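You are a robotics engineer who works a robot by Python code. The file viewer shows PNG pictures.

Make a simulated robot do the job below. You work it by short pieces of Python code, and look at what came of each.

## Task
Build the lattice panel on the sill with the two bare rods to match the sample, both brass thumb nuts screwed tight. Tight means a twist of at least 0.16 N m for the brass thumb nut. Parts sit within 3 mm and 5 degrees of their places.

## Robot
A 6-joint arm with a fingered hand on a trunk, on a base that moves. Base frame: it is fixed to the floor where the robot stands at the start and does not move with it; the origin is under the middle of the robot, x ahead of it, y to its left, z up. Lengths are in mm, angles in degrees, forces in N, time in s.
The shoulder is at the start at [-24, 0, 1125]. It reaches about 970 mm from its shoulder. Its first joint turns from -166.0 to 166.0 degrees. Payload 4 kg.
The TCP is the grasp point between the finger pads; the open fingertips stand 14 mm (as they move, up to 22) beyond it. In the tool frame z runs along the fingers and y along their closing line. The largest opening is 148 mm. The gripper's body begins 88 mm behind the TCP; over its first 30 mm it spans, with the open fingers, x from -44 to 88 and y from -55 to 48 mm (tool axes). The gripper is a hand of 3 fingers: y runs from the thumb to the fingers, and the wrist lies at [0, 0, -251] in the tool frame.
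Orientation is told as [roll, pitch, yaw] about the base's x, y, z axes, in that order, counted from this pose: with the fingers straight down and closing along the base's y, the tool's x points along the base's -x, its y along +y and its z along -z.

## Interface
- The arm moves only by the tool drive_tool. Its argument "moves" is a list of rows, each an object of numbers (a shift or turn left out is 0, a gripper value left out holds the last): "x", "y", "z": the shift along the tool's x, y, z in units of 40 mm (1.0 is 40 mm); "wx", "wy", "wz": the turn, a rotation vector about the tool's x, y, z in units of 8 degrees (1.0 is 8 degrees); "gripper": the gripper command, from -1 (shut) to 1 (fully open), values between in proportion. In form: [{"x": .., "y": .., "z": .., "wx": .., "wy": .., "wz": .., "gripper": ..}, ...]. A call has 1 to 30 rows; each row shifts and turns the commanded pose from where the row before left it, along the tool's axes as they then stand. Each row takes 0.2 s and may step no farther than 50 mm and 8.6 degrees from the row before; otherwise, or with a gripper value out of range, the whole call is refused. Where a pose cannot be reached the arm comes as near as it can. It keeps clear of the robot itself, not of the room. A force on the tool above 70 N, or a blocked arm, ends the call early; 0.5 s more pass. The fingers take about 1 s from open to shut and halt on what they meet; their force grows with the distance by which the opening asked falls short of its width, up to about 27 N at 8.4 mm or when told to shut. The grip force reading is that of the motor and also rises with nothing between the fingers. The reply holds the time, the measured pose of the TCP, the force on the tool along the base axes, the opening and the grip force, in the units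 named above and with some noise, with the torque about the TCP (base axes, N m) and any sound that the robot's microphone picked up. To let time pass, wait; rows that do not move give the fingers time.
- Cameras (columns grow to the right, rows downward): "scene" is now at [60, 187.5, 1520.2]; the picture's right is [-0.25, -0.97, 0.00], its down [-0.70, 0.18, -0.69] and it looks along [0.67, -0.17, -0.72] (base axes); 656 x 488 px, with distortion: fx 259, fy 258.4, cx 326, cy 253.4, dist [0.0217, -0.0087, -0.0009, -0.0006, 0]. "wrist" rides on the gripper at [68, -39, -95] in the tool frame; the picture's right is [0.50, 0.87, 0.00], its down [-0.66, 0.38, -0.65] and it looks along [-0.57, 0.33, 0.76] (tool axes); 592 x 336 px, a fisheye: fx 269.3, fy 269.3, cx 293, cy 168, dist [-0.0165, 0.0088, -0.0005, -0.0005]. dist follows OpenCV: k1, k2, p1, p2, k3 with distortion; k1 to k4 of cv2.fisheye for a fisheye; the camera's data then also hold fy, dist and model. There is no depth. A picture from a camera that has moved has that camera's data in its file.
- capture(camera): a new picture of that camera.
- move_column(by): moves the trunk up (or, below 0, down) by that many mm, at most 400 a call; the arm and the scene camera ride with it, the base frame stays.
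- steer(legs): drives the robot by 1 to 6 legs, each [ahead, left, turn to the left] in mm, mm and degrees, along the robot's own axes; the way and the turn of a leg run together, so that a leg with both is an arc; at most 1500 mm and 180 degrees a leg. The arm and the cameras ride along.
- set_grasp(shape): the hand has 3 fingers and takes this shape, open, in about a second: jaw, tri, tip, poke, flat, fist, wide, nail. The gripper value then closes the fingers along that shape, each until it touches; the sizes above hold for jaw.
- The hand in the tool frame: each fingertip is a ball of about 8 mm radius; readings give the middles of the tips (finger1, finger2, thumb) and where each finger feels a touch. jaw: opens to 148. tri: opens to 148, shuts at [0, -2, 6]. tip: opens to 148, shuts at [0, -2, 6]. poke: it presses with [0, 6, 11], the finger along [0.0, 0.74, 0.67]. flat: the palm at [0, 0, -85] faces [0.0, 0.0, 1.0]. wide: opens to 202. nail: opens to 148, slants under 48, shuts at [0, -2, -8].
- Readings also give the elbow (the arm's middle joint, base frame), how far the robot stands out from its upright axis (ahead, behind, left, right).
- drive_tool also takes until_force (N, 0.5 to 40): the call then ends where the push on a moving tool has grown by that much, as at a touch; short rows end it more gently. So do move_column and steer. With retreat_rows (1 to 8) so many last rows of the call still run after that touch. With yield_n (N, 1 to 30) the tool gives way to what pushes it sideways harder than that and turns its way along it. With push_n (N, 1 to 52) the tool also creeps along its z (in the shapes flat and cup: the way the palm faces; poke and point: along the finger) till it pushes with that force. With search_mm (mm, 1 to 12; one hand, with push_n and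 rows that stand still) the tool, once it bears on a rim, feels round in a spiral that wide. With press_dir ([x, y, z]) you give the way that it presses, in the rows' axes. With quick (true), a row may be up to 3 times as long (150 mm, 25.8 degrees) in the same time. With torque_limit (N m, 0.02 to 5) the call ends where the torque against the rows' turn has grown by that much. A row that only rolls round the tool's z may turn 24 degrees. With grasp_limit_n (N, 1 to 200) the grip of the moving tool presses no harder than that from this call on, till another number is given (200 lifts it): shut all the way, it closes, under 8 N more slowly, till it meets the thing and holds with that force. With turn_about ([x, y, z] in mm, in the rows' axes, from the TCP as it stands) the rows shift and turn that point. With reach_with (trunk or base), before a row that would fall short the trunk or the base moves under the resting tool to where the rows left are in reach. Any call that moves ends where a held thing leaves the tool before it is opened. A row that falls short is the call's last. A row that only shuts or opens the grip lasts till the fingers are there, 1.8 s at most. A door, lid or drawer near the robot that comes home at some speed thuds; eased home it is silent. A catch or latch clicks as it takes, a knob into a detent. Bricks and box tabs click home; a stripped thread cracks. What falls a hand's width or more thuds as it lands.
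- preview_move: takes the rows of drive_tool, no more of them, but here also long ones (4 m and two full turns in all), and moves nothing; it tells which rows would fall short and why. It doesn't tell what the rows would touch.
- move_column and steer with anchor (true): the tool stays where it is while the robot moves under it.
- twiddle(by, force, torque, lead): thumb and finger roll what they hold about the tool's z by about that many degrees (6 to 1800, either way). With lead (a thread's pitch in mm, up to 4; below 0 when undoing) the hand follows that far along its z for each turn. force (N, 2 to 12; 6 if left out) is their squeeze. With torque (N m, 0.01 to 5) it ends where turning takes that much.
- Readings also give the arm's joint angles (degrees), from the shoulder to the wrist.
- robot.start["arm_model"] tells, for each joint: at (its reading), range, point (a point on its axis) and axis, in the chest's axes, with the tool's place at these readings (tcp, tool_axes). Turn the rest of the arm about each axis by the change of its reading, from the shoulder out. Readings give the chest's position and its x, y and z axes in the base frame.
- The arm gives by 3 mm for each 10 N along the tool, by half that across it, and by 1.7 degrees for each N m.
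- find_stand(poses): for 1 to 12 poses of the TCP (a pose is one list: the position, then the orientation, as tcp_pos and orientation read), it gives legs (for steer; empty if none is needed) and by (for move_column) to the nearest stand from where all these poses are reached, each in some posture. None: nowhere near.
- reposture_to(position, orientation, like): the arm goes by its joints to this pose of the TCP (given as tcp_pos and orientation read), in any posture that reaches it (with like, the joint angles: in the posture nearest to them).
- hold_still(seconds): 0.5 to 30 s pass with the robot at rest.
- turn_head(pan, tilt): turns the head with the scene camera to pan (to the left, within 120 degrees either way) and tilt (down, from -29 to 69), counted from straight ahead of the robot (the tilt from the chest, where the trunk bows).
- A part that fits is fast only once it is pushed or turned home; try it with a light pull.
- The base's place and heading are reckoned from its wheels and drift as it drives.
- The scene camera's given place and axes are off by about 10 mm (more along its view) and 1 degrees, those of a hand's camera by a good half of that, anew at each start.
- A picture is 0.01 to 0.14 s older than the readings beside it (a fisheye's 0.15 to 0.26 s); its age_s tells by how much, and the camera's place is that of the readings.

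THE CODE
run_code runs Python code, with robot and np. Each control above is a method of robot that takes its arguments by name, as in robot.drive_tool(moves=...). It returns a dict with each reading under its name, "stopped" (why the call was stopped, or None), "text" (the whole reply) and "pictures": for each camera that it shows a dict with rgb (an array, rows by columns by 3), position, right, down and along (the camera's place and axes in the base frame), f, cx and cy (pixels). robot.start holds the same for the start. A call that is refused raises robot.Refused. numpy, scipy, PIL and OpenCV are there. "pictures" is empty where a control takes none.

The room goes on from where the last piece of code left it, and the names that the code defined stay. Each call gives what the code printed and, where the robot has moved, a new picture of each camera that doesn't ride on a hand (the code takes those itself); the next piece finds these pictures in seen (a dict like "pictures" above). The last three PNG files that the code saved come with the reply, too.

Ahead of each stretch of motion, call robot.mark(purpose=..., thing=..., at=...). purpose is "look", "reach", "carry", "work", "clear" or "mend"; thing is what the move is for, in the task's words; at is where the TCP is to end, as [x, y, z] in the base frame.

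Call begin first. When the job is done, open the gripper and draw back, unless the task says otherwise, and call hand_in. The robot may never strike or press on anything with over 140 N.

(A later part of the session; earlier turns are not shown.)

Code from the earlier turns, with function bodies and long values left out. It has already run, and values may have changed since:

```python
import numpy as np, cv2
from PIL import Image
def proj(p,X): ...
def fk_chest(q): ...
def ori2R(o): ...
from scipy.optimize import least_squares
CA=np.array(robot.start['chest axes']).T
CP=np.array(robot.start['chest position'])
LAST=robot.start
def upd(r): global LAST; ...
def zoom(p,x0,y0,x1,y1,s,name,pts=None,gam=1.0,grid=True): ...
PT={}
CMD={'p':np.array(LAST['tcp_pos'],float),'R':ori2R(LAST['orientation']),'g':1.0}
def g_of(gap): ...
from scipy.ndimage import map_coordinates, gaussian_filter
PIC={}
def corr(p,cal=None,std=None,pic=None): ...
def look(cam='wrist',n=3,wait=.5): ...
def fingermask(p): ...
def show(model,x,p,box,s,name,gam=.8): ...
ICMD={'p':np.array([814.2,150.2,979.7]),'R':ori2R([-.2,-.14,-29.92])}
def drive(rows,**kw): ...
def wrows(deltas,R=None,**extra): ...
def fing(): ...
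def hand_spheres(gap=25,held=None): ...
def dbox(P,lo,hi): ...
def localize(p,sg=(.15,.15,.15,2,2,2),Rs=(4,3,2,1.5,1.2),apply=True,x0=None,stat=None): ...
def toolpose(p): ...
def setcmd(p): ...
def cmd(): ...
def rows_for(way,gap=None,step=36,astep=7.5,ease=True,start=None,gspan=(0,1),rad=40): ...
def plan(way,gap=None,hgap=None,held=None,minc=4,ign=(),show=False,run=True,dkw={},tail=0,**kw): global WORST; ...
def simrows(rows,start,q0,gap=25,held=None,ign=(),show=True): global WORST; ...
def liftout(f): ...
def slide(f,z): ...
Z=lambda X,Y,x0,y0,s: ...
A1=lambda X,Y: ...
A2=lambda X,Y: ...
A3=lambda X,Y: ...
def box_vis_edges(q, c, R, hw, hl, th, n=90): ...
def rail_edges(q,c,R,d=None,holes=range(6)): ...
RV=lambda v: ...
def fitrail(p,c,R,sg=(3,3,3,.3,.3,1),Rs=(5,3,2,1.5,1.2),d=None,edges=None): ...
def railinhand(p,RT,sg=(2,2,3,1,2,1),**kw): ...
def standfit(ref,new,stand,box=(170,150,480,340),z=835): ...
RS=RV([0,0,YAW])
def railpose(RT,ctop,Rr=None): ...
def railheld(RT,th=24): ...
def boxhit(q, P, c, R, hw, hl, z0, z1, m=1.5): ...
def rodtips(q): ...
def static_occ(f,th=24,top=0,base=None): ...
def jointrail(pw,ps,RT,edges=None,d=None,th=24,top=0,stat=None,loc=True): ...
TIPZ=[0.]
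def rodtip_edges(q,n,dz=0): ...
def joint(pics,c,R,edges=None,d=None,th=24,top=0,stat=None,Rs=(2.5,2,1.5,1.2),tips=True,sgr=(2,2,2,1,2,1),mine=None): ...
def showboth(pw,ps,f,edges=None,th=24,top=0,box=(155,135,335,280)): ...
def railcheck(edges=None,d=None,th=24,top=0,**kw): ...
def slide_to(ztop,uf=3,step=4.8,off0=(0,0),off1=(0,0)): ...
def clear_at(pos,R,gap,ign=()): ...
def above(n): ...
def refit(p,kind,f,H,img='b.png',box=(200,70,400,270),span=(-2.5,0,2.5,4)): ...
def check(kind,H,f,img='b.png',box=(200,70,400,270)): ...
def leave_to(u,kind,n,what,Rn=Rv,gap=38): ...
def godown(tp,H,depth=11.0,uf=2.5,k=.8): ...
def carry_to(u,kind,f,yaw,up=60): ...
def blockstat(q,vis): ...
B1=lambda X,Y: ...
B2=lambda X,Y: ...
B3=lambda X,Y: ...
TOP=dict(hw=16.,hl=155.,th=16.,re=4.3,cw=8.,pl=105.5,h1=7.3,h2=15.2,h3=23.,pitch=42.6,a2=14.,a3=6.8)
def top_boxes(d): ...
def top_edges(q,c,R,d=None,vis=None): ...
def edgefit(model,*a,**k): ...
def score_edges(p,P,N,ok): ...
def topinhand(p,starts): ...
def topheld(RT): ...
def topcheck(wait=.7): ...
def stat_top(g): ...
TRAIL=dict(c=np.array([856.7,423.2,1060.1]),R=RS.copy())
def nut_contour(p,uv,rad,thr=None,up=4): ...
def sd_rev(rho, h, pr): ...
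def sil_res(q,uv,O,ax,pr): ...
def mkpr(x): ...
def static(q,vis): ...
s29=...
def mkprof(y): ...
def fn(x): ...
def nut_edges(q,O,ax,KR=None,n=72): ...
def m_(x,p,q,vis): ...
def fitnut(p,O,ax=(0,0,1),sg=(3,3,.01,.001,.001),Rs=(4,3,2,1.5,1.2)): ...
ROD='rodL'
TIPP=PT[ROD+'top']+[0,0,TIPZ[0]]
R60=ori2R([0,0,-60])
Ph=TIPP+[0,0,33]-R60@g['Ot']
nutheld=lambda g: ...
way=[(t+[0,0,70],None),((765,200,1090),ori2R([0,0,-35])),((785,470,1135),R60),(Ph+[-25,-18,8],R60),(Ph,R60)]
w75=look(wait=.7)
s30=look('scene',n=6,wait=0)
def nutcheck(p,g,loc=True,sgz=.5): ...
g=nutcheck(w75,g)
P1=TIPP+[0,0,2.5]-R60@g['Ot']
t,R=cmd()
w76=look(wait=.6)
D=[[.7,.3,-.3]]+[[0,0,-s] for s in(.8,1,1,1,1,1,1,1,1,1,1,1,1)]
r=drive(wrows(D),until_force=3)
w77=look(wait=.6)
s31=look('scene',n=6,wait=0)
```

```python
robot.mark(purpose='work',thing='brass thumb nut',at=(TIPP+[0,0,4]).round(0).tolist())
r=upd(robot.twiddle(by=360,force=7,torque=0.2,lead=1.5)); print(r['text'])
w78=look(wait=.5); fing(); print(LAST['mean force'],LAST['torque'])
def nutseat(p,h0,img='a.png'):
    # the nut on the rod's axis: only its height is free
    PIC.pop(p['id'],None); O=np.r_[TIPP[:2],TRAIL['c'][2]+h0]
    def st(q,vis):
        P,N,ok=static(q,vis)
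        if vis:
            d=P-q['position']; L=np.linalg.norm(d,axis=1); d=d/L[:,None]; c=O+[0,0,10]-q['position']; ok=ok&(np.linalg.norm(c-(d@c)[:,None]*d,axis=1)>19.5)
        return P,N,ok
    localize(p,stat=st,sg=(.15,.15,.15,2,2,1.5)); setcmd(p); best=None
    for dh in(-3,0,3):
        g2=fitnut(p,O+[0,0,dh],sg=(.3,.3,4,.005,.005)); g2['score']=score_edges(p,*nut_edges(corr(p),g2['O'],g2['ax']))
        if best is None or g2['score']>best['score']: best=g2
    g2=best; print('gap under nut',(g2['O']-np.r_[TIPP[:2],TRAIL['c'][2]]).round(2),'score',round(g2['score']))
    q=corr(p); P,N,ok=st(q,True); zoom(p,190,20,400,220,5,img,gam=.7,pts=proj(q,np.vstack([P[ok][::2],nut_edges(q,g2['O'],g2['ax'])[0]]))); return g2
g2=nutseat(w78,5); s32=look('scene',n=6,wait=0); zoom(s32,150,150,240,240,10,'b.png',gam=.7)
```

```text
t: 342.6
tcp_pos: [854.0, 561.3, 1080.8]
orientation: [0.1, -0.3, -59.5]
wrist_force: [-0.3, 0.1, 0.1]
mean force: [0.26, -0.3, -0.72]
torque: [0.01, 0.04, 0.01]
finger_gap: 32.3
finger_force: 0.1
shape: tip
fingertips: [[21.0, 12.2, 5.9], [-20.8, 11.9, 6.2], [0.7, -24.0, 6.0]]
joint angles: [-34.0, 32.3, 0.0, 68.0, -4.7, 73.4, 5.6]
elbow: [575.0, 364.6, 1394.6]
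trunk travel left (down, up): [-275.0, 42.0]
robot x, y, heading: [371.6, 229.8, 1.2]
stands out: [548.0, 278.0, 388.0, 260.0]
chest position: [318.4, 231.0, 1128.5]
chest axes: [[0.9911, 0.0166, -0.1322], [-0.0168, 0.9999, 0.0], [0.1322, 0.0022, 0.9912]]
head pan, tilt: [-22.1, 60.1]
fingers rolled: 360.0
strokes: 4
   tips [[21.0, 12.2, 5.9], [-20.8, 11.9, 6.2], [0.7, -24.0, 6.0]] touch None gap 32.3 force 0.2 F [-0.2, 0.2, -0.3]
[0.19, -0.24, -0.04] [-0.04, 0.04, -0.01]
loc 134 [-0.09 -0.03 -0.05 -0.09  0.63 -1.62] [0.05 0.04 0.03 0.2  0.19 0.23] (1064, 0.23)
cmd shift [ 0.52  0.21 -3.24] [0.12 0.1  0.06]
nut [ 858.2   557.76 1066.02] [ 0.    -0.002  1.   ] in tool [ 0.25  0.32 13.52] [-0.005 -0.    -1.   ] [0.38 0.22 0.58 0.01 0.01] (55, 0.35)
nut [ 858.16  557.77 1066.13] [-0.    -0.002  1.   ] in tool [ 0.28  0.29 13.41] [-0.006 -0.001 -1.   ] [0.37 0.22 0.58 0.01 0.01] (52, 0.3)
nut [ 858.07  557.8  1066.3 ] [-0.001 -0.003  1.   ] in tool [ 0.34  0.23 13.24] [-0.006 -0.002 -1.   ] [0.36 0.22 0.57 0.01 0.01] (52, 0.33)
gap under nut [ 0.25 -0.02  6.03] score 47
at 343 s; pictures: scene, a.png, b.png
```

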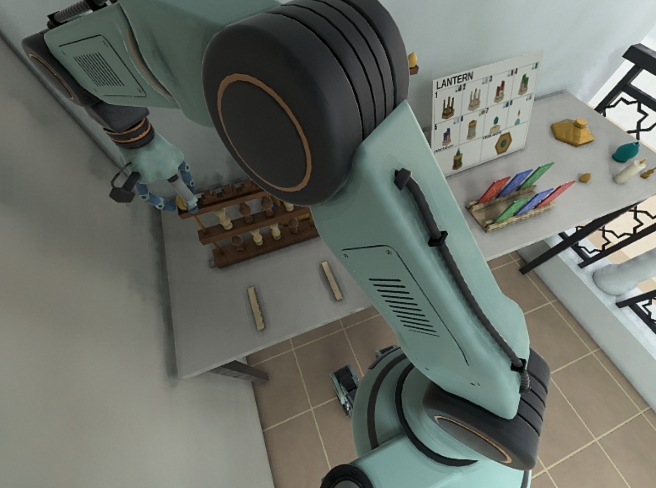

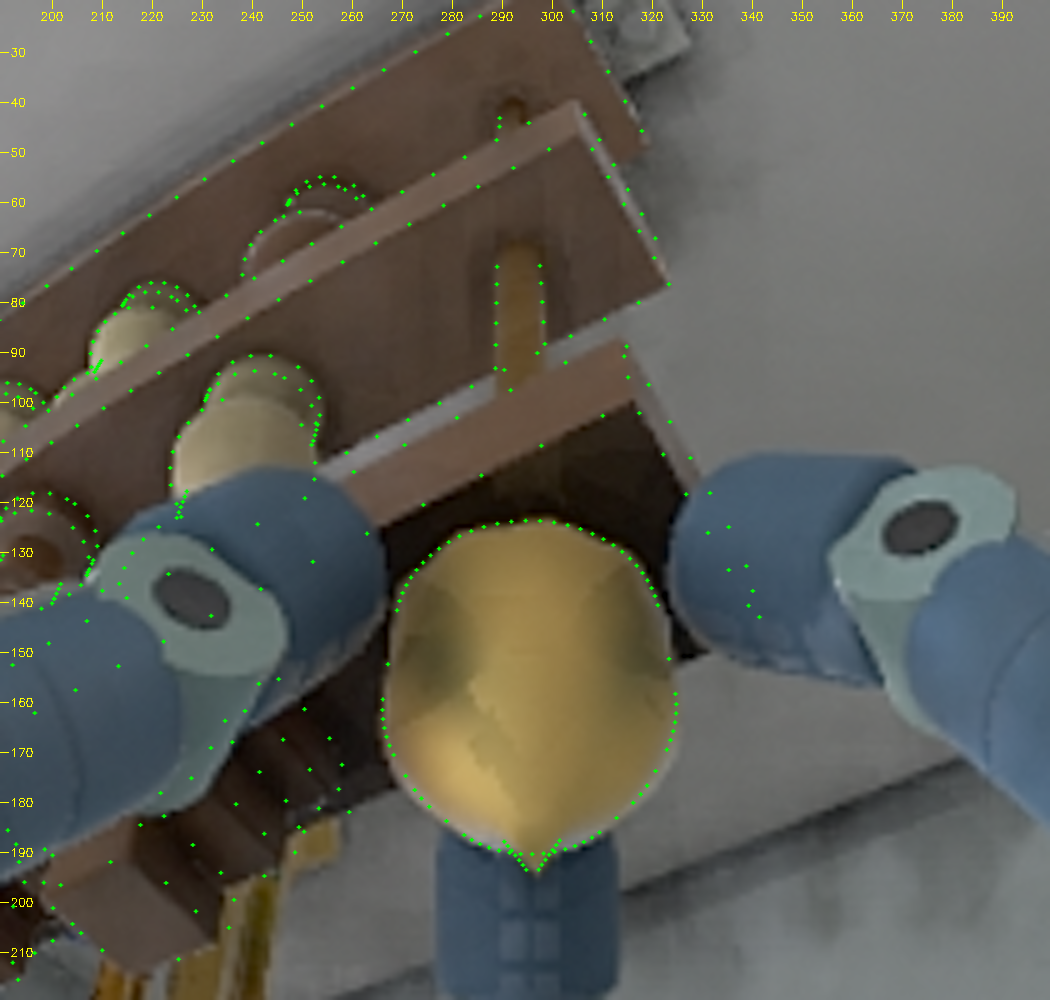

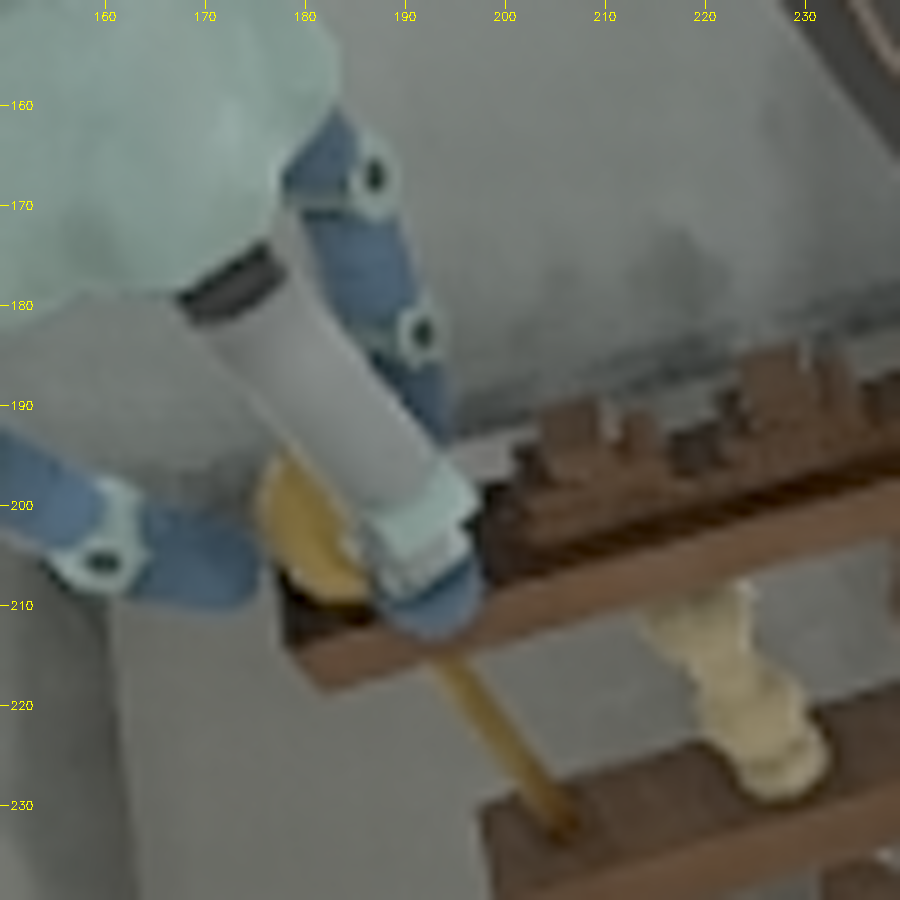

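```python
def sshift(a,b,box):
    x0,y0,x1,y1=box; ch=lambda p:cv2.GaussianBlur(((p['f32'][...,0]+p['f32'][...,1])/2-p['f32'][...,2]).astype(np.float32),(0,0),.6)
    A,B=ch(a),ch(b); yy,xx=np.mgrid[y0:y1,x0:x1].astype(float); q=corr(a); O=np.r_[TIPP[:2],1080]; d=proj(q,O-[0,0,1])[0]-proj(q,O)[0]
    s=least_squares(lambda x:(map_coordinates(B,[yy+x[0]*d[1],xx+x[0]*d[0]],order=3)*x[1]-A[y0:y1,x0:x1]).ravel(),[1.,1.],diff_step=1e-3); return s.x.round(2),d.round(2)
print(sshift(s31,s32,(174,193,180,201)),sshift(s31,s32,(178,206,185,212)))
ICs=(ICMD['p'].copy(),ICMD['R'].copy())
g1=nutseat(w77,7,'b.png'); print(toolpose(w77)[0]); setcmd(w78); print(toolpose(w78)[0])
```

```text
(array([0.74, 0.94]), array([0.24, 0.32])) (array([2.67, 0.88]), array([0.24, 0.32]))
loc 132 [ 0.05  0.02 -0.07  0.05 -0.72 -0.07] [0.05 0.04 0.03 0.2  0.19 0.25] (1178, 0.22)
cmd shift [-0.52 -0.21  3.25] [-0.12 -0.1  -0.06]
nut [ 857.81  557.38 1068.22] [-0.    -0.001  1.   ] in tool [ 0.08  0.34 14.57] [-0.007 -0.    -1.   ] [0.38 0.25 0.58 0.01 0.01] (36, 0.28)
nut [ 857.73  557.4  1068.37] [-0.    -0.001  1.   ] in tool [ 0.13  0.28 14.42] [-0.007 -0.    -1.   ] [0.4  0.26 0.6  0.01 0.01] (36, 0.28)
nut [ 857.72  557.41 1068.4 ] [-0.    -0.001  1.   ] in tool [ 0.15  0.27 14.39] [-0.007 -0.    -1.   ] [0.4  0.26 0.6  0.01 0.01] (36, 0.28)
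gap under nut [-0.1  -0.41  8.12] score 35
[ 857.49701387  557.22110613 1082.78831668]
cmd shift [ 0.52  0.21 -3.25] [0.12 0.1  0.06]
[ 858.0180284   557.43020867 1079.53893696]
at 343 s; pictures: b.png
```

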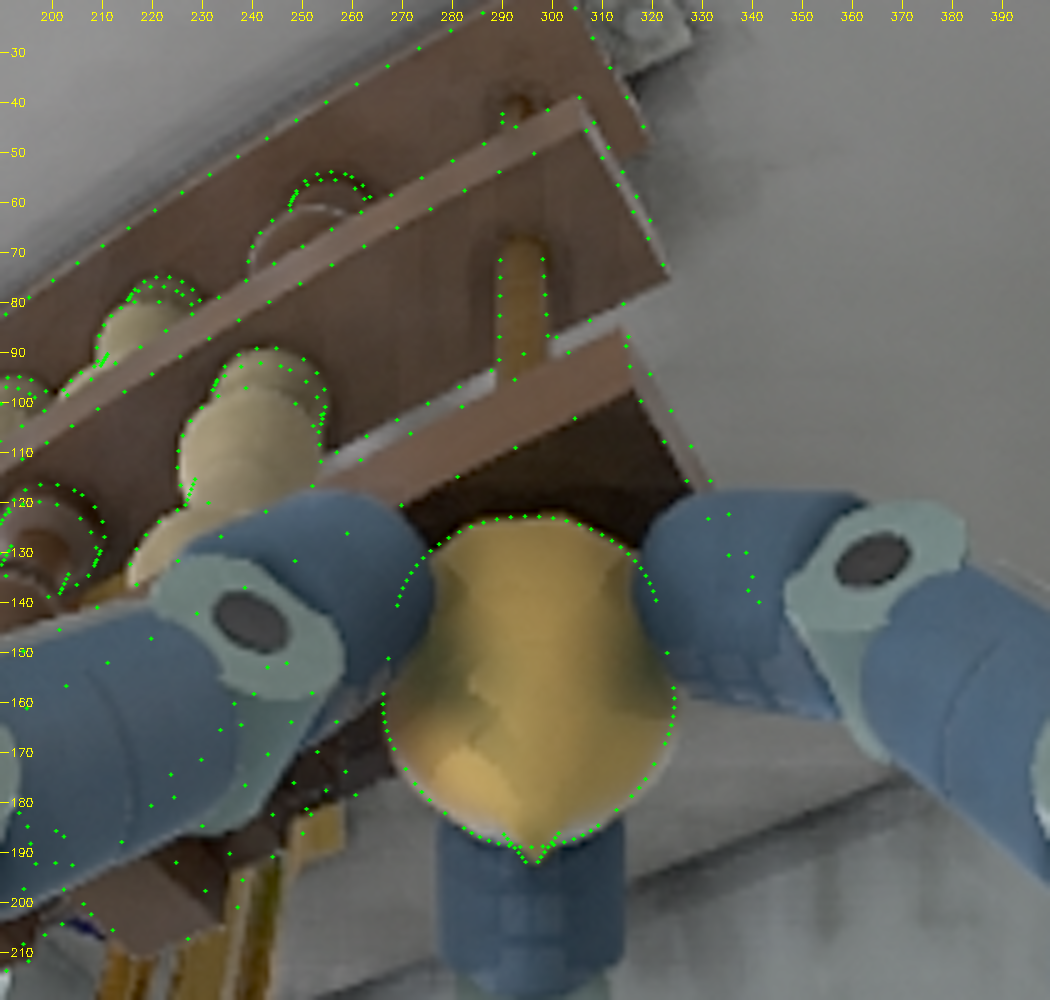

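```python
r=upd(robot.twiddle(by=720,force=8,torque=0.2,lead=0.7)); print(r['text'])
w79=look(wait=.5); fing(); g2=nutseat(w79,2.5); print(cmd()[0]); s33=look('scene',n=6,wait=0); zoom(s33,150,150,240,240,10,'b.png',gam=.7)
```

```text
t: 405.1
tcp_pos: [853.3, 562.1, 1096.5]
orientation: [0.4, -0.4, 161.8]
wrist_force: [-0.3, 0.6, 0.3]
mean force: [0.04, -0.09, 0.6]
torque: [0.0, 0.01, -0.04]
finger_gap: 81.1
finger_force: 0.0
shape: tip
fingertips: [[42.0, 24.4, 5.5], [-42.0, 24.4, 6.2], [0.0, -48.6, 6.4]]
joint angles: [-34.0, 32.2, 0.0, 65.7, -4.3, 76.4, 144.0]
elbow: [575.1, 365.0, 1394.5]
trunk travel left (down, up): [-275.0, 42.0]
robot x, y, heading: [371.6, 229.8, 1.2]
stands out: [594.0, 278.0, 402.0, 260.0]
chest position: [318.4, 231.0, 1128.5]
chest axes: [[0.9911, 0.0166, -0.1322], [-0.0168, 0.9999, 0.0], [0.1322, 0.0022, 0.9912]]
head pan, tilt: [-22.1, 60.1]
fingers rolled: 440.0
strokes: 6
   tips [[42.0, 24.4, 5.5], [-42.0, 24.4, 6.2], [0.0, -48.6, 6.4]] touch None gap 81.1 force 0.0 F [0.2, 0.0, 0.2]
loc 136 [-0.43  0.17  0.09  0.02  2.62 -3.02] [0.04 0.04 0.03 0.2  0.17 0.2 ] (1181, 0.28)
cmd shift [-0.88  1.47 13.24] [  -0.9    -0.77 -138.5 ]
nut [ 857.51  558.7  1062.35] [0.001 0.003 1.   ] in tool [ 0.61 -0.41 30.42] [-0.007  0.013 -1.   ] [0.41 0.17 0.6  0.01 0.01] (82, 0.2)
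nut [ 857.52  558.71 1062.37] [0.001 0.003 1.   ] in tool [ 0.62 -0.42 30.4 ] [-0.007  0.013 -1.   ] [0.41 0.17 0.6  0.01 0.01] (82, 0.2)
nut [ 857.59  558.7  1062.51] [0.001 0.004 1.   ] in tool [ 0.69 -0.43 30.26] [-0.006  0.012 -1.   ] [0.4  0.17 0.59 0.01 0.01] (82, 0.21)
gap under nut [-0.4   0.91  2.25] score 73
[ 857.13872923  558.90209141 1092.78211716]
at 406 s; pictures: scene, a.png, b.png
```

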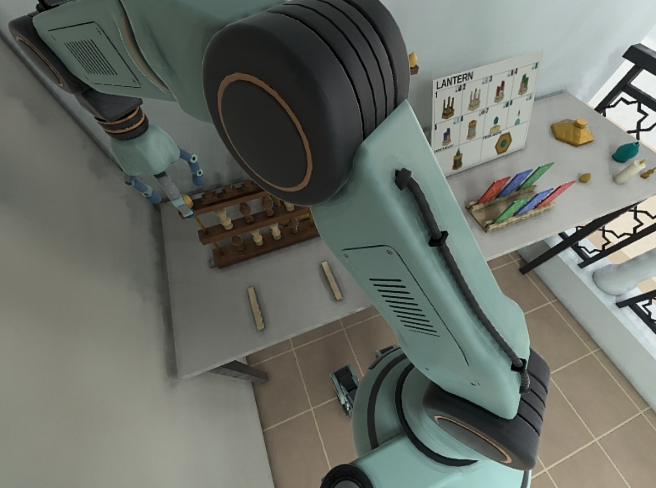

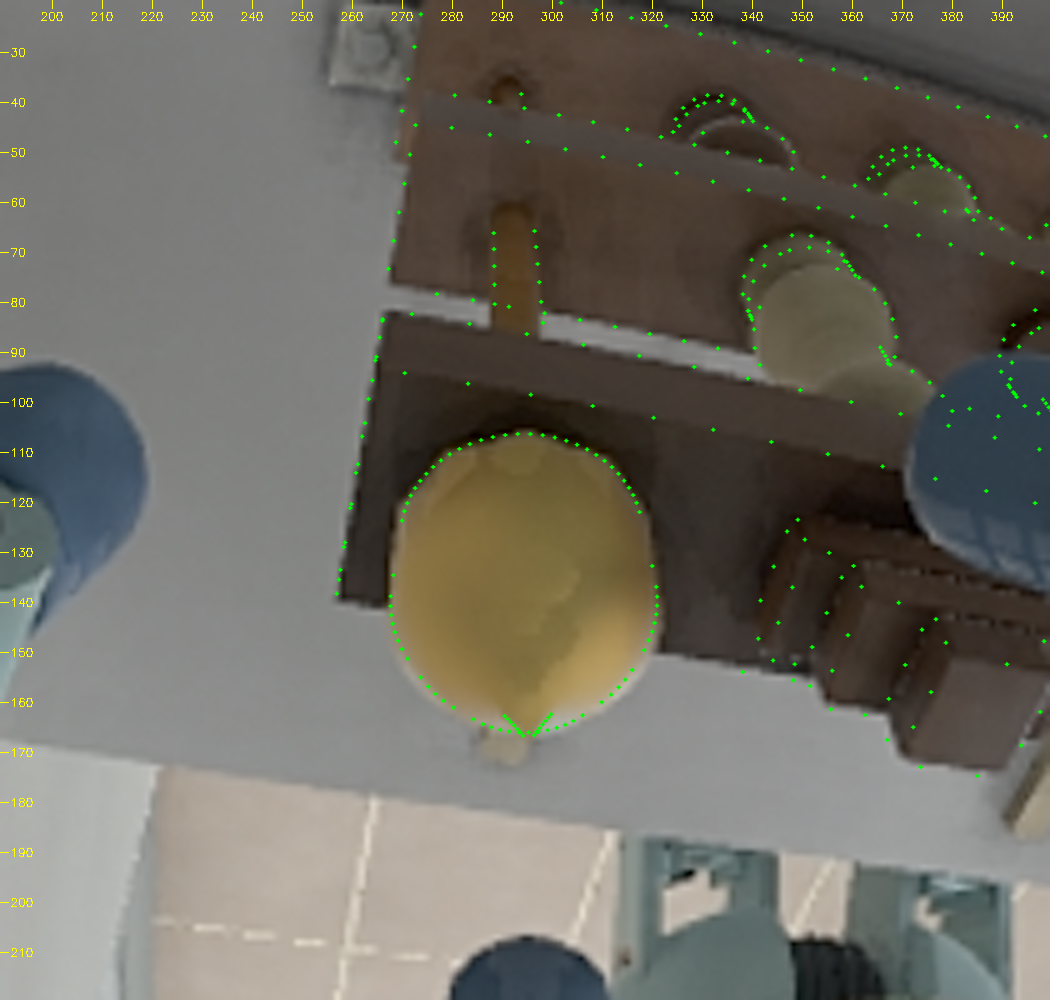

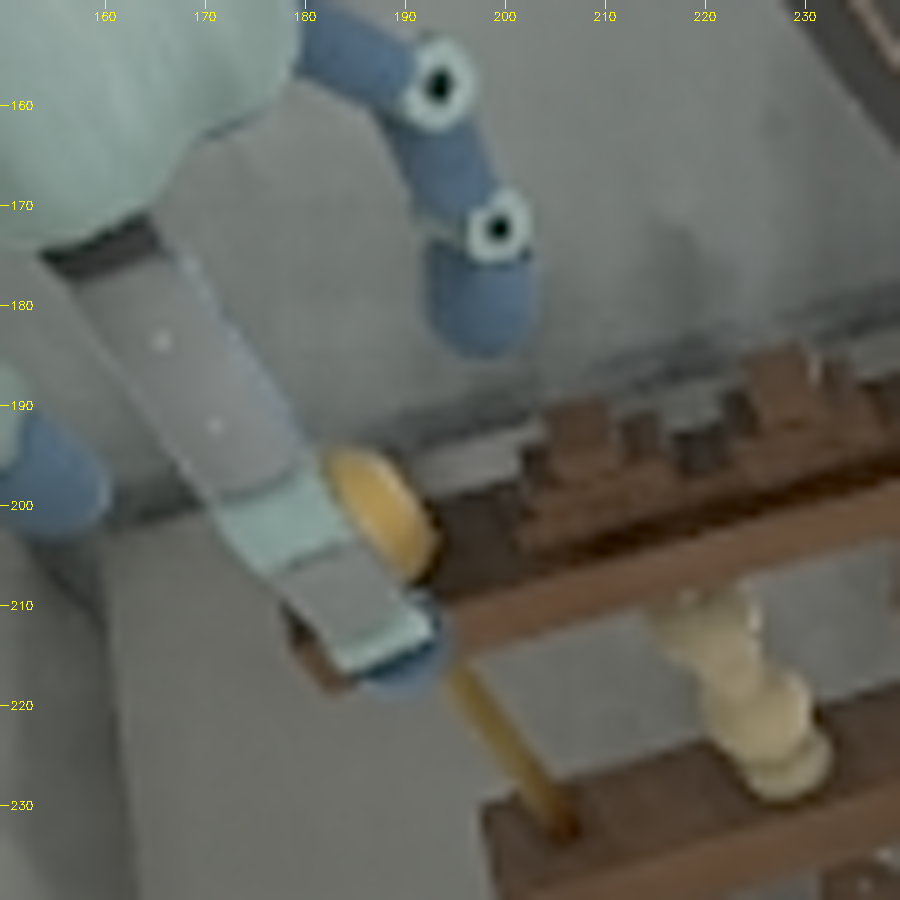

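```python
print({k:v for k,v in r.items() if k not in('text','pictures')})
zoom(w79,0,0,592,336,2,'a.png',gam=.65)
d=np.abs(s33['f32']/s33['f32'].mean()-s29['f32']/s29['f32'].mean()).mean(2)
Image.fromarray(np.clip(cv2.resize(d[120:330,140:480],None,fx=4,fy=4)*500,0,255).astype(np.uint8)).save('b.png')
print(robot.start['text'][:3000])
```

```text
{'stopped': None, 't': 405.1, 'tcp_pos': [853.3, 562.1, 1096.5], 'orientation': [0.4, -0.4, 161.8], 'wrist_force': [-0.3, 0.6, 0.3], 'mean force': [0.04, -0.09, 0.6], 'torque': [0.0, 0.01, -0.04], 'finger_gap': 81.1, 'finger_force': 0.0, 'shape': 'tip', 'fingertips': [[42.0, 24.4, 5.5], [-42.0, 24.4, 6.2], [0.0, -48.6, 6.4]], 'joint angles': [-34.0, 32.2, 0.0, 65.7, -4.3, 76.4, 144.0], 'elbow': [575.1, 365.0, 1394.5], 'trunk travel left (down, up)': [-275.0, 42.0], 'robot x, y, heading': [371.6, 229.8, 1.2], 'stands out': [594.0, 278.0, 402.0, 260.0], 'chest position': [318.4, 231.0, 1128.5], 'chest axes': [[0.9911, 0.0166, -0.1322], [-0.0168, 0.9999, 0.0], [0.1322, 0.0022, 0.9912]], 'head pan, tilt': [-22.1, 60.1], 'fingers rolled': 440.0, 'strokes': 6}
t: 0.0
tcp_pos: [312.7, -148.7, 1254.6]
orientation: [0.0, 0.1, 0.0]
wrist_force: [0.2, 0.4, 0.4]
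torque: [0.03, 0.03, 0.0]
finger_gap: 147.9
finger_force: 0.2
shape: jaw
fingertips: [[71.0, 40.8, 6.0], [-70.9, 41.1, 6.4], [-0.2, -81.7, 6.4]]
joint angles: [27.6, -9.6, 0.0, 98.3, 3.5, 84.5, -117.7]
elbow: [1.3, 12.1, 1501.1]
trunk travel left (down, up): [-275.0, 42.0]
robot x, y, heading: [-0.8, 0.5, 0.0]
stands out: [395.0, 278.0, 351.0, 260.0]
chest position: [-53.7, 0.3, 1128.8]
chest axes: [[0.9912, 0.0, -0.1322], [0.0, 1.0, 0.0], [0.1322, 0.0, 0.9912]]
head pan, tilt: [-14.3, 46.4]
at 406 s; pictures: a.png, b.png
```

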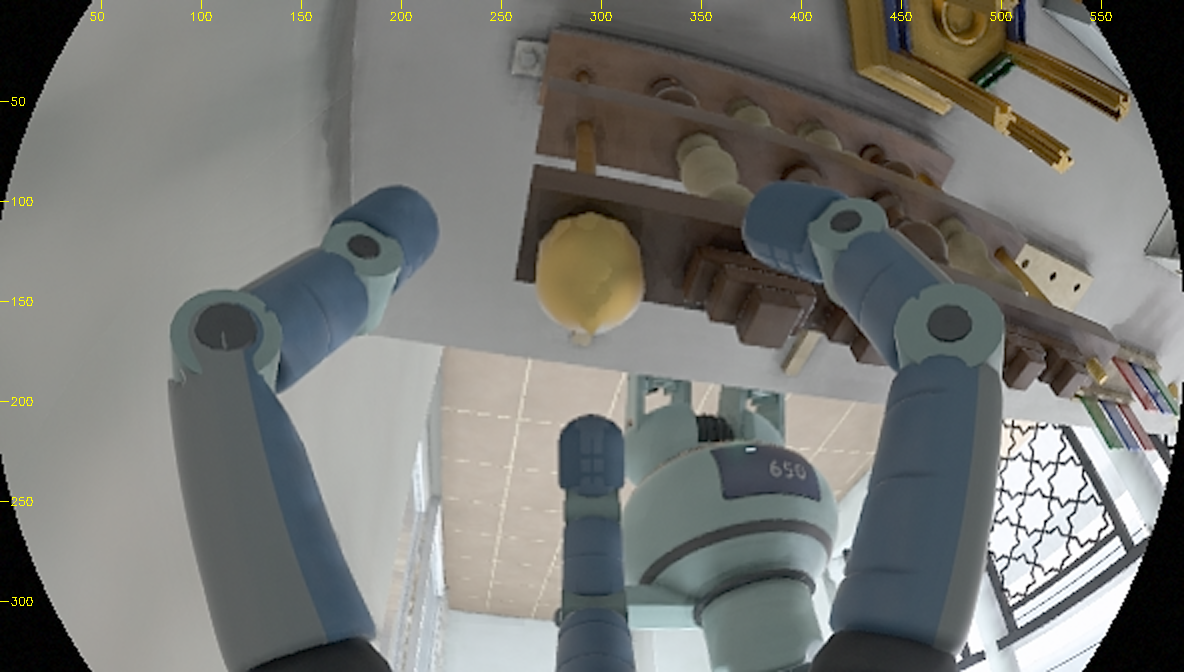

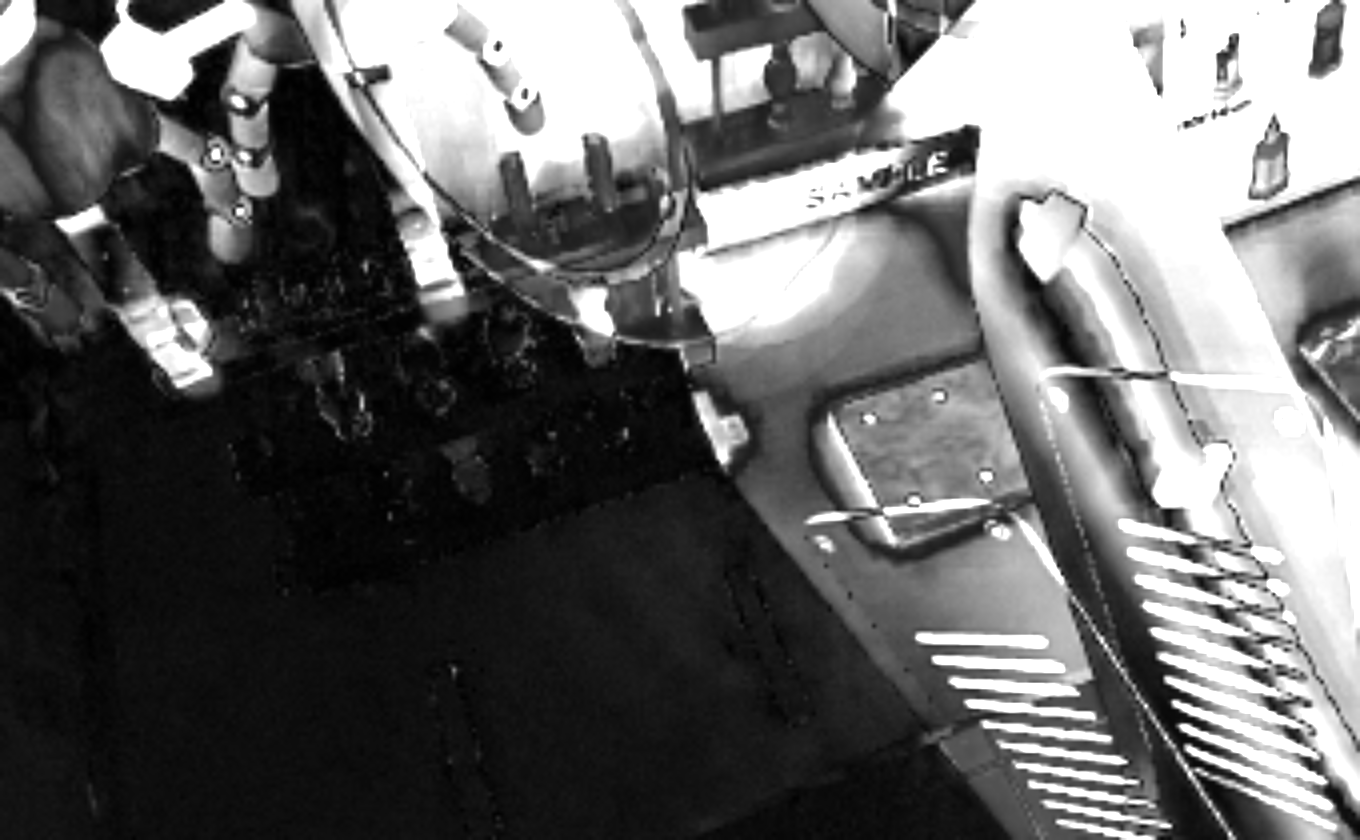

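```python
def fkz(q): 
    p_,R_,_=fk_chest(np.array(q,float)); return CA@p_+CP
print(fkz([-34.2,32.2,0,67.7,-4.9,73.9,5.9]).round(1),fkz([-34.0,32.3,0,68.0,-4.7,73.4,5.6]).round(1),fkz([-34.0,32.2,0,65.7,-4.3,76.4,144.0]).round(1))
def nut_scene(ps,h0,rod=None):
    T=TIPP if rod is None else PT[rod+'top']; O=np.r_[T[:2],TRAIL['c'][2]+h0]
    def st(q,vis):
        P,N,ok=static(q,vis); return P,N,ok&(P[:,1]>400 if T[1]>400 else P[:,1]<1e9)&(np.hypot(*(P-T)[:,:2].T)>22)
    localize(ps,sg=(.1,.1,.1,1,1,1),Rs=(2,1.5,1.2),stat=st)
    m=lambda x,p,q,vis:nut_edges(q,O+[0,0,x[0]],(0,0,1)); ps['fm']=fingermask(ps)
    x,sd,inf,T_=edgefit(m,[0.],lambda x:x/4,[ps],Rs=(2,1.5,1.2)); print('scene gap',(h0+x[0]).round(2),sd.round(2),inf); return m,x
ims=[]
for ps,h in((s31,8),(s32,6),(s33,2)):
    m,x=nut_scene(ps,h); ims.append(show(m,x,ps,(170,188,200,216),14,None,gam=.7))
Image.fromarray(np.hstack(ims)).save('a.png')
for gp in(23,34):
    print(gp,[(d,clear_at(np.r_[TIPP[:2],1077.3],ori2R([0,0,180+d]),gp,('rodL',))[0][0]) for d in(-60,-50,-45,-40,-35,-30,-20,0)])
S_=hand_spheres(34); print([(d,round(float((np.minimum.reduce([dbox((np.r_[TIPP[:2],1077.3]+S_[:,:3]@ori2R([0,0,180+d]).T-TRAIL['c'])@RS,(-w,y-l,z0),(w,y+l,z1)) for y,w,l,z0,z1 in top_boxes(TOP)[1:]])-S_[:,3]).min()),1)) for d in(-45,-40,-35,-30,-25,25,30,35,40,45)])
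```

```text
[ 487.7  323.8 1083.1] [ 488.6  323.2 1080.1] [ 487.7  323.  1094.9]
loc 133 [-0.15 -0.02 -0.01  0.32  1.23  0.09] [0.08 0.05 0.06 0.79 0.95 0.55] (1175, 0.24)
scene gap 6.97 [0.56] (68, 0.27)
loc 135 [-0.14 -0.01 -0.    0.35  0.99  0.06] [0.08 0.05 0.06 0.81 0.93 0.54] (1179, 0.24)
scene gap 4.95 [0.57] (72, 0.29)
loc 137 [-0.34 -0.01 -0.    0.17  3.65  0.93] [0.08 0.05 0.06 0.66 0.95 0.83] (1173, 0.23)
scene gap 2.26 [0.72] (47, 0.48)
23 [(-60, -2.4), (-50, -2.0), (-45, -1.3), (-40, -0.1), (-35, 1.3), (-30, 2.7), (-20, 2.7), (0, 2.7)]
34 [(-60, -4.4), (-50, -4.2), (-45, -3.9), (-40, -2.7), (-35, -0.6), (-30, 1.0), (-20, 2.7), (0, 3.6)]
[(-45, -3.9), (-40, -2.7), (-35, -0.6), (-30, 1.0), (-25, 2.9), (25, 3.0), (30, 1.1), (35, -0.6), (40, -2.6), (45, -4.0)]
at 406 s; pictures: a.png
```

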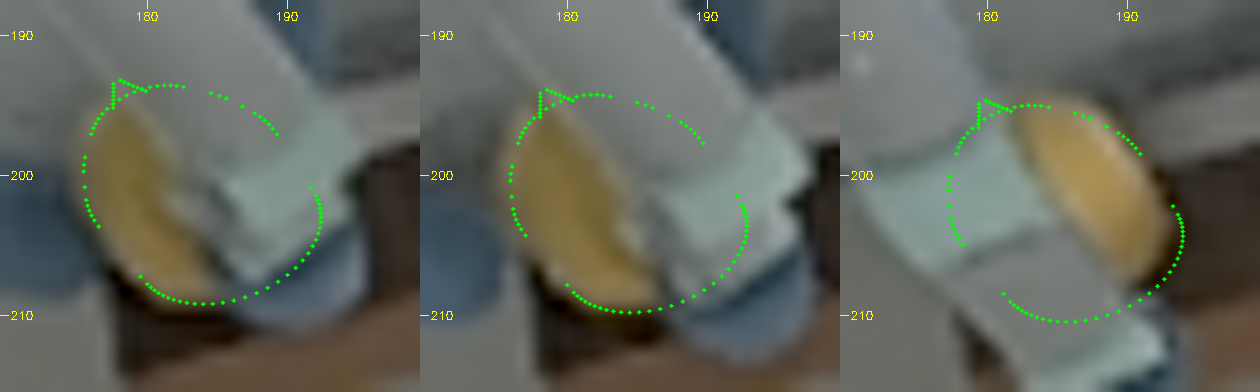

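```python
setcmd(w79); ICMD['p'][2]=1093.7; CMD['g']=g_of(81)
robot.mark(purpose='reach',thing='brass thumb nut',at=[858,558,1078])
t,R=cmd(); Ra=ori2R([0,0,211]); cxy=np.array([857.7,558.3])
rows,_,_=rows_for([(np.r_[cxy,1093.7],ori2R([0,0,195])),(np.r_[cxy,1088],Ra),(np.r_[cxy,1077.7],Ra)],step=6,astep=8,rad=3)
for i,w in enumerate(rows): w['gripper']=g_of(max(35,81-16*(i+1)))
simrows(rows,cmd(),LAST['joint angles'],gap=35,show=False); print(len(rows),robot.preview_move(moves=rows)['text'][:60])
r=drive(rows); print(r['stopped'],r['joint angles'])
w80=look(); fing(); g2=nutseat(w80,3); print(cmd()[0],fkz(LAST['joint angles']))
```

```text
cmd shift [0. 0. 0.] [0. 0. 0.]
[(1.2, 'toprail', 'finger', 10), (13.5, 'rodL', 'finger', 9), (26.1, 's_u1', 'finger', 10), (62.6, 'wall', 'cam', 8)] end q [-34.  33.  68.  -4.  73.  94.]
10 every row is in reach
fingertips at the last pose, as now be
None [-33.7, 32.0, 0.0, 68.5, -4.1, 73.0, 94.4]
   tips [[22.5, 11.5, 5.7], [-21.7, 11.4, 6.2], [-0.1, -25.0, 5.3]] touch None gap 35.0 force 0.0 F [0.0, 0.0, -0.3]
loc 138 [-0.35 -0.05  0.11  0.64  1.98 -3.74] [0.06 0.05 0.03 0.17 0.19 0.25] (807, 0.24)
cmd shift [ 0.24 -1.05  0.47] [ 0.15 -0.06 -0.24]
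nut [ 858.49  558.44 1064.29] [ 0.003 -0.002  1.   ] in tool [ 1.05 -0.72 13.88] [ 0.004  0.001 -1.   ] [0.26 0.41 0.7  0.01 0.01] (54, 0.37)
nut [ 858.5   558.45 1064.3 ] [ 0.003 -0.002  1.   ] in tool [ 1.06 -0.73 13.87] [ 0.004  0.001 -1.   ] [0.26 0.41 0.7  0.01 0.01] (54, 0.37)
nut [ 858.5   558.46 1064.33] [ 0.003 -0.002  1.   ] in tool [ 1.07 -0.74 13.84] [ 0.004  0.001 -1.   ] [0.26 0.41 0.7  0.01 0.01] (54, 0.37)
gap under nut [0.59 0.64 4.19] score 46
[ 857.94366281  557.24919467 1078.16553317] [ 488.14736386  322.14994421 1080.03915031]
at 408 s; pictures: scene, a.png
```

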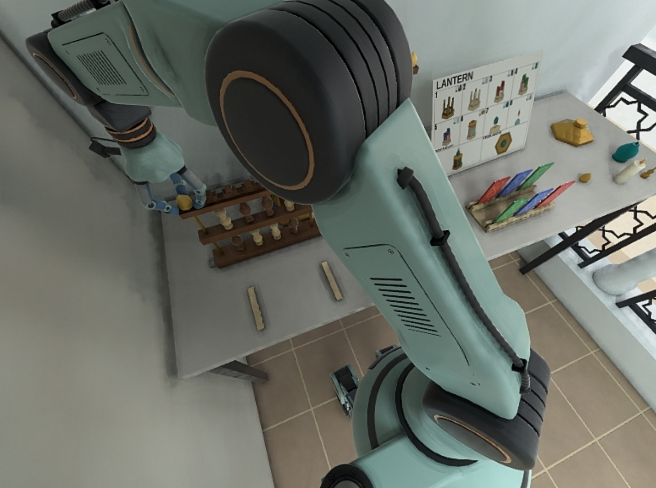

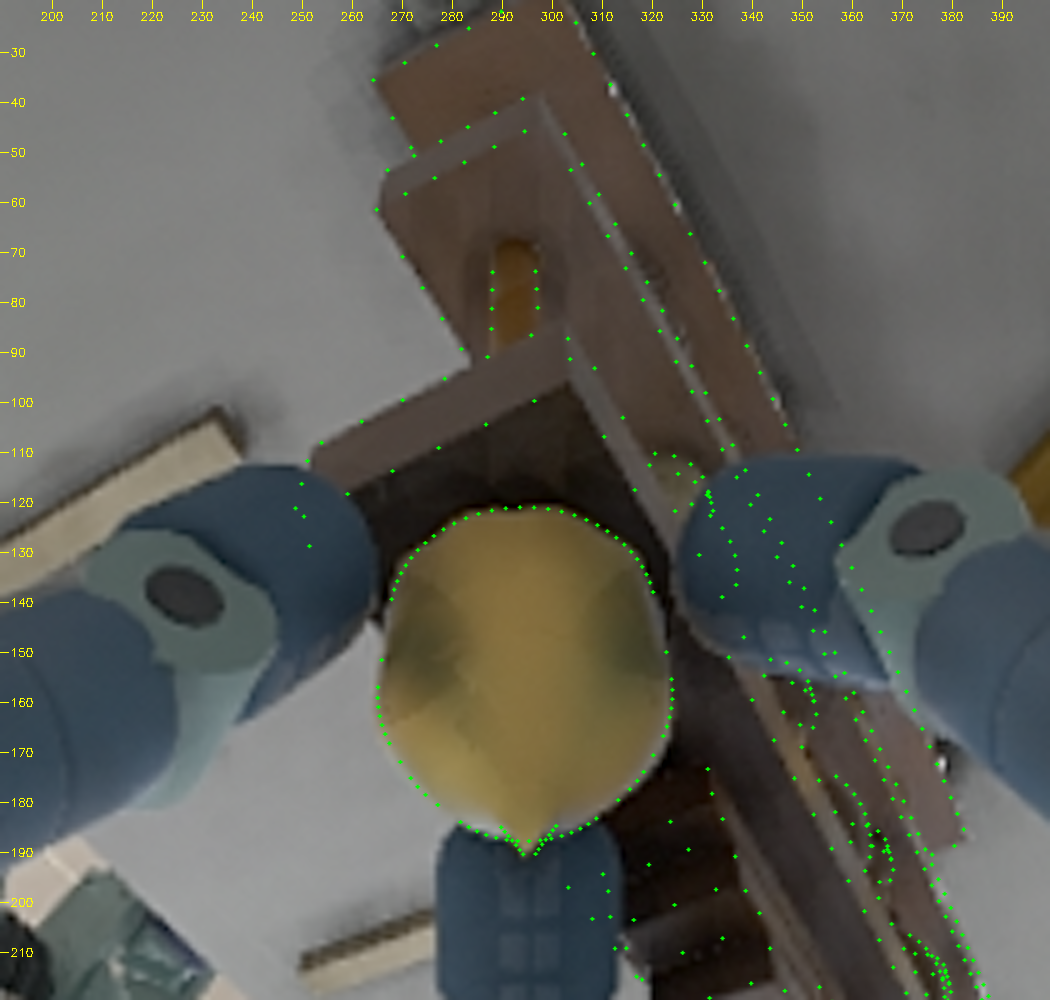

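```python
robot.mark(purpose='work',thing='brass thumb nut',at=[858,558,1077])
def turn_rows(deg,steps,dz=0.):
    s=np.array(steps,float); s/=s.sum(); return [{'wz':float(deg*k/8),'z':float(dz*k/40)} for k in s]
def rep(r): print('  t',r['t'],'yaw',r['orientation'][2],'j7',r['joint angles'][6],'T',r['torque'],'F',r['wrist_force'],'gap',r['finger_gap'],r['finger_force'],'tips',r['fingertips'],'touch',r.get('touch'),r['stopped'],[k for k in r if 'sound' in k])
r=drive([{'gripper':-1}]+turn_rows(61,[1,2,2,2,1],.3),grasp_limit_n=8,torque_limit=0.18); rep(r)
w81=look(wait=.5); rep(LAST)
zoom(w81,190,20,400,220,5,'a.png',gam=.7)
```

```text
t 410.4 yaw 150.5 j7 155.1 T [0.0, 0.06, 0.01] F [-1.0, -0.1, 1.7] gap 23.4 5.8 tips [[15.0, 8.6, 6.4], [-17.2, 8.5, 4.9], [-0.4, -20.9, 5.7]] touch [[10.1, 6.3, 4.9], [-12.1, 6.1, 5.1], [-0.1, -15.2, 5.4]] None []
  t 410.9 yaw 150.8 j7 154.9 T [0.01, 0.04, 0.03] F [-1.2, -0.2, 0.6] gap 23.4 5.9 tips [[15.0, 8.6, 6.4], [-17.2, 8.5, 4.9], [-0.4, -20.9, 5.7]] touch [[10.8, 6.2, 5.1], [-12.0, 6.0, 5.1], [0.0, -14.3, 5.3]] None []
at 411 s; pictures: scene, a.png
```

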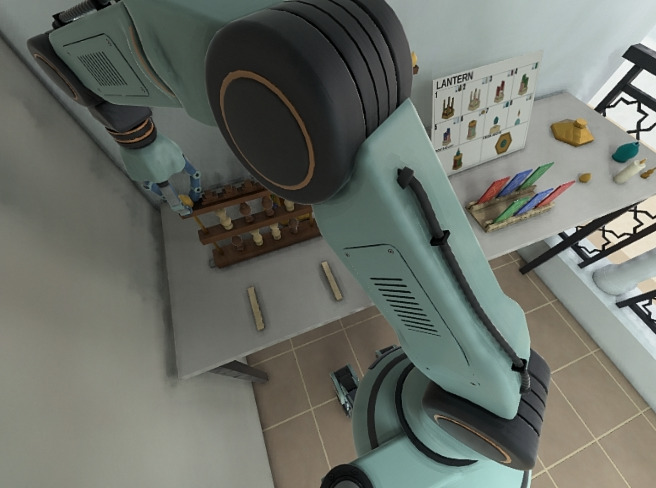

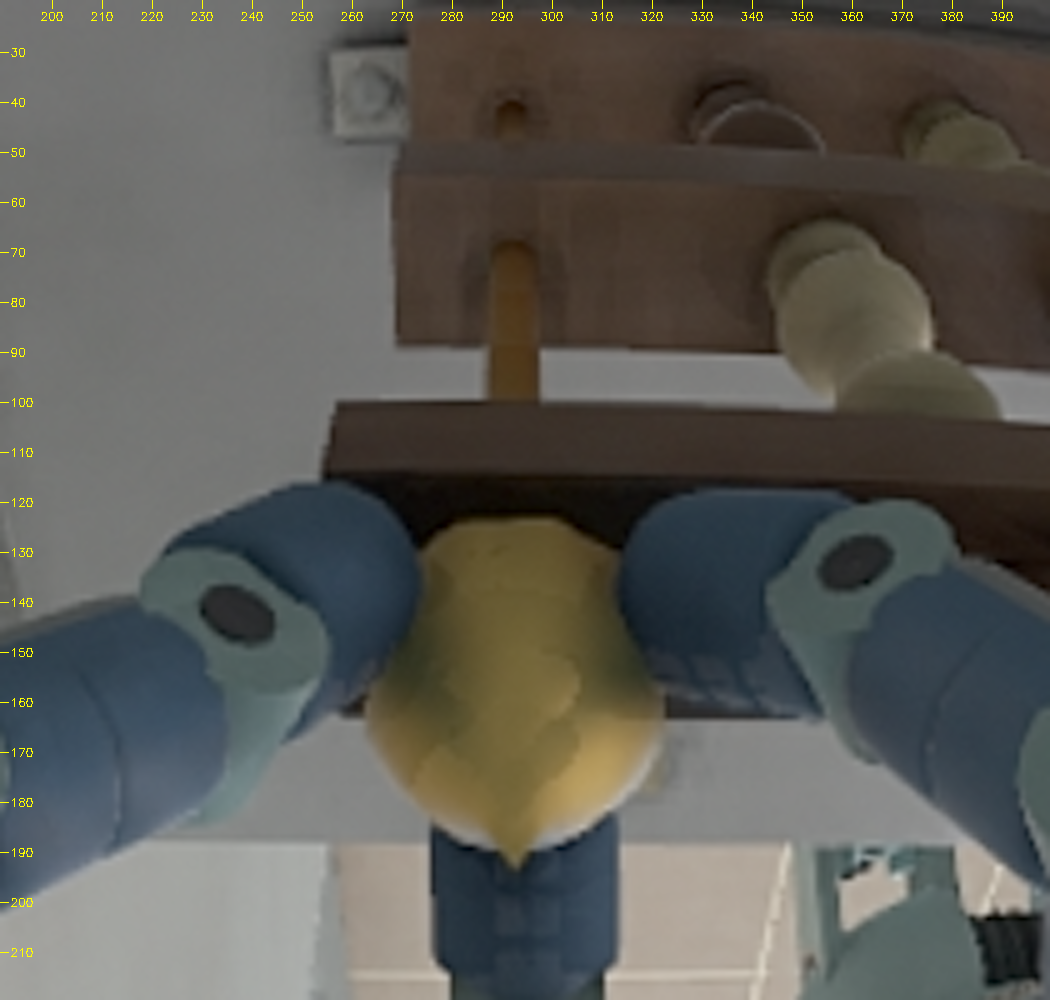

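```python
def back(deg=61,gap=34):
    r=drive([{'gripper':g_of(gap)}]+turn_rows(-deg,[1,2,2,1])); 
    if r['stopped'] or r.get('touch'): rep(r)
    return r
def stroke(dz=0.,deg=61,tl=.18,gl=8):
    r=drive([{'gripper':-1}]+turn_rows(deg,[1,2,2,2,1],dz),grasp_limit_n=gl,torque_limit=tl); rep(r); return r
NS=1
for k in range(6):
    r=back()
    if r['stopped']: break
    r=stroke(.3 if k<4 else 0.); NS+=1
    if r['stopped'] or r['torque'][2]>.08: break
w82=look(wait=.5); rep(LAST); g2=nutseat(w82,1.5); print(cmd()[0])
```

```text
t 415.3 yaw 150.3 j7 155.3 T [-0.02, -0.03, 0.02] F [-0.1, 1.6, 0.5] gap 21.3 5.4 tips [[16.6, 9.8, 5.0], [-15.4, 9.1, 6.7], [0.0, -19.3, 6.5]] touch [[10.7, 7.4, 6.3], [-10.6, 6.2, 3.8], [-0.8, -13.5, 6.0]] None []
  t 419.6 yaw 150.5 j7 155.1 T [0.05, 0.01, 0.05] F [-1.4, 2.8, -0.4] gap 21.8 7.9 tips [[16.3, 9.0, 6.3], [-15.5, 9.1, 5.7], [-0.9, -19.3, 5.8]] touch [[11.7, 5.9, 3.7], [-10.6, 6.3, 5.5], [1.1, -14.1, 6.2]] None []
  t 423.9 yaw 150.3 j7 155.4 T [-0.01, 0.04, 0.02] F [-2.7, 1.4, -0.7] gap 24.3 7.6 tips [[15.8, 9.7, 5.8], [-15.9, 9.4, 5.5], [0.4, -20.0, 5.3]] touch [[10.9, 6.3, 4.6], [-11.9, 6.3, 5.3], [-0.1, -14.6, 4.1]] None []
  t 427.9 yaw 150.3 j7 155.4 T [-0.02, 0.03, 0.01] F [-3.3, 0.1, 0.8] gap 23.9 7.6 tips [[16.4, 10.1, 5.5], [-16.0, 9.5, 5.3], [0.7, -19.8, 5.9]] touch [[11.3, 6.5, 6.3], [-11.3, 6.3, 4.6], [-1.3, -14.0, 3.8]] None []
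  t 432.2 yaw 150.1 j7 155.3 T [0.03, -0.03, 0.05] F [-3.7, 1.5, -0.1] gap 23.3 8.2 tips [[15.7, 10.5, 5.9], [-15.6, 9.5, 6.5], [0.4, -20.6, 6.3]] touch [[10.4, 6.8, 5.3], [-10.6, 7.3, 4.9], [0.8, -14.9, 5.5]] None []
  t 436.7 yaw 150.2 j7 155.5 T [0.05, -0.02, 0.03] F [-2.0, 1.0, 1.0] gap 23.3 8.0 tips [[16.3, 10.4, 5.1], [-15.4, 10.6, 5.3], [0.5, -19.1, 5.8]] touch [[12.2, 6.4, 4.4], [-12.6, 6.0, 4.6], [0.6, -13.3, 4.2]] None []
  t 437.2 yaw 150.2 j7 155.5 T [0.02, 0.02, 0.03] F [-2.0, 1.1, -0.4] gap 23.3 8.1 tips [[16.3, 10.4, 5.1], [-15.5, 10.3, 5.0], [0.5, -19.1, 5.8]] touch [[10.2, 7.5, 3.8], [-12.0, 5.7, 5.0], [-0.5, -14.3, 4.0]] None []
loc 140 [-0.43  0.26  0.14  1.08  1.29 -2.29] [0.05 0.04 0.04 0.16 0.24 0.17] (1351, 0.28)
cmd shift [-0.43  1.29 -0.87] [-0.13  0.11 -0.01]
nut [ 857.55  558.73 1061.66] [-0.  0.  1.] in tool [-0.05 -0.18 14.14] [-0.001 -0.    -1.   ] [0.48 0.18 0.63 0.01 0.01] (36, 0.27)
nut [ 857.57  558.73 1061.68] [-0.  0.  1.] in tool [-0.04 -0.19 14.12] [-0.001 -0.    -1.   ] [0.47 0.18 0.62 0.01 0.01] (36, 0.27)
nut [ 857.58  558.73 1061.7 ] [-0.  0.  1.] in tool [-0.03 -0.19 14.1 ] [-0.001 -0.    -1.   ] [0.47 0.18 0.62 0.01 0.01] (36, 0.27)
gap under nut [-0.35  0.93  1.56] score 36
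[ 857.51813284  558.54592979 1075.79988626]
at 437 s; pictures: scene, a.png
```

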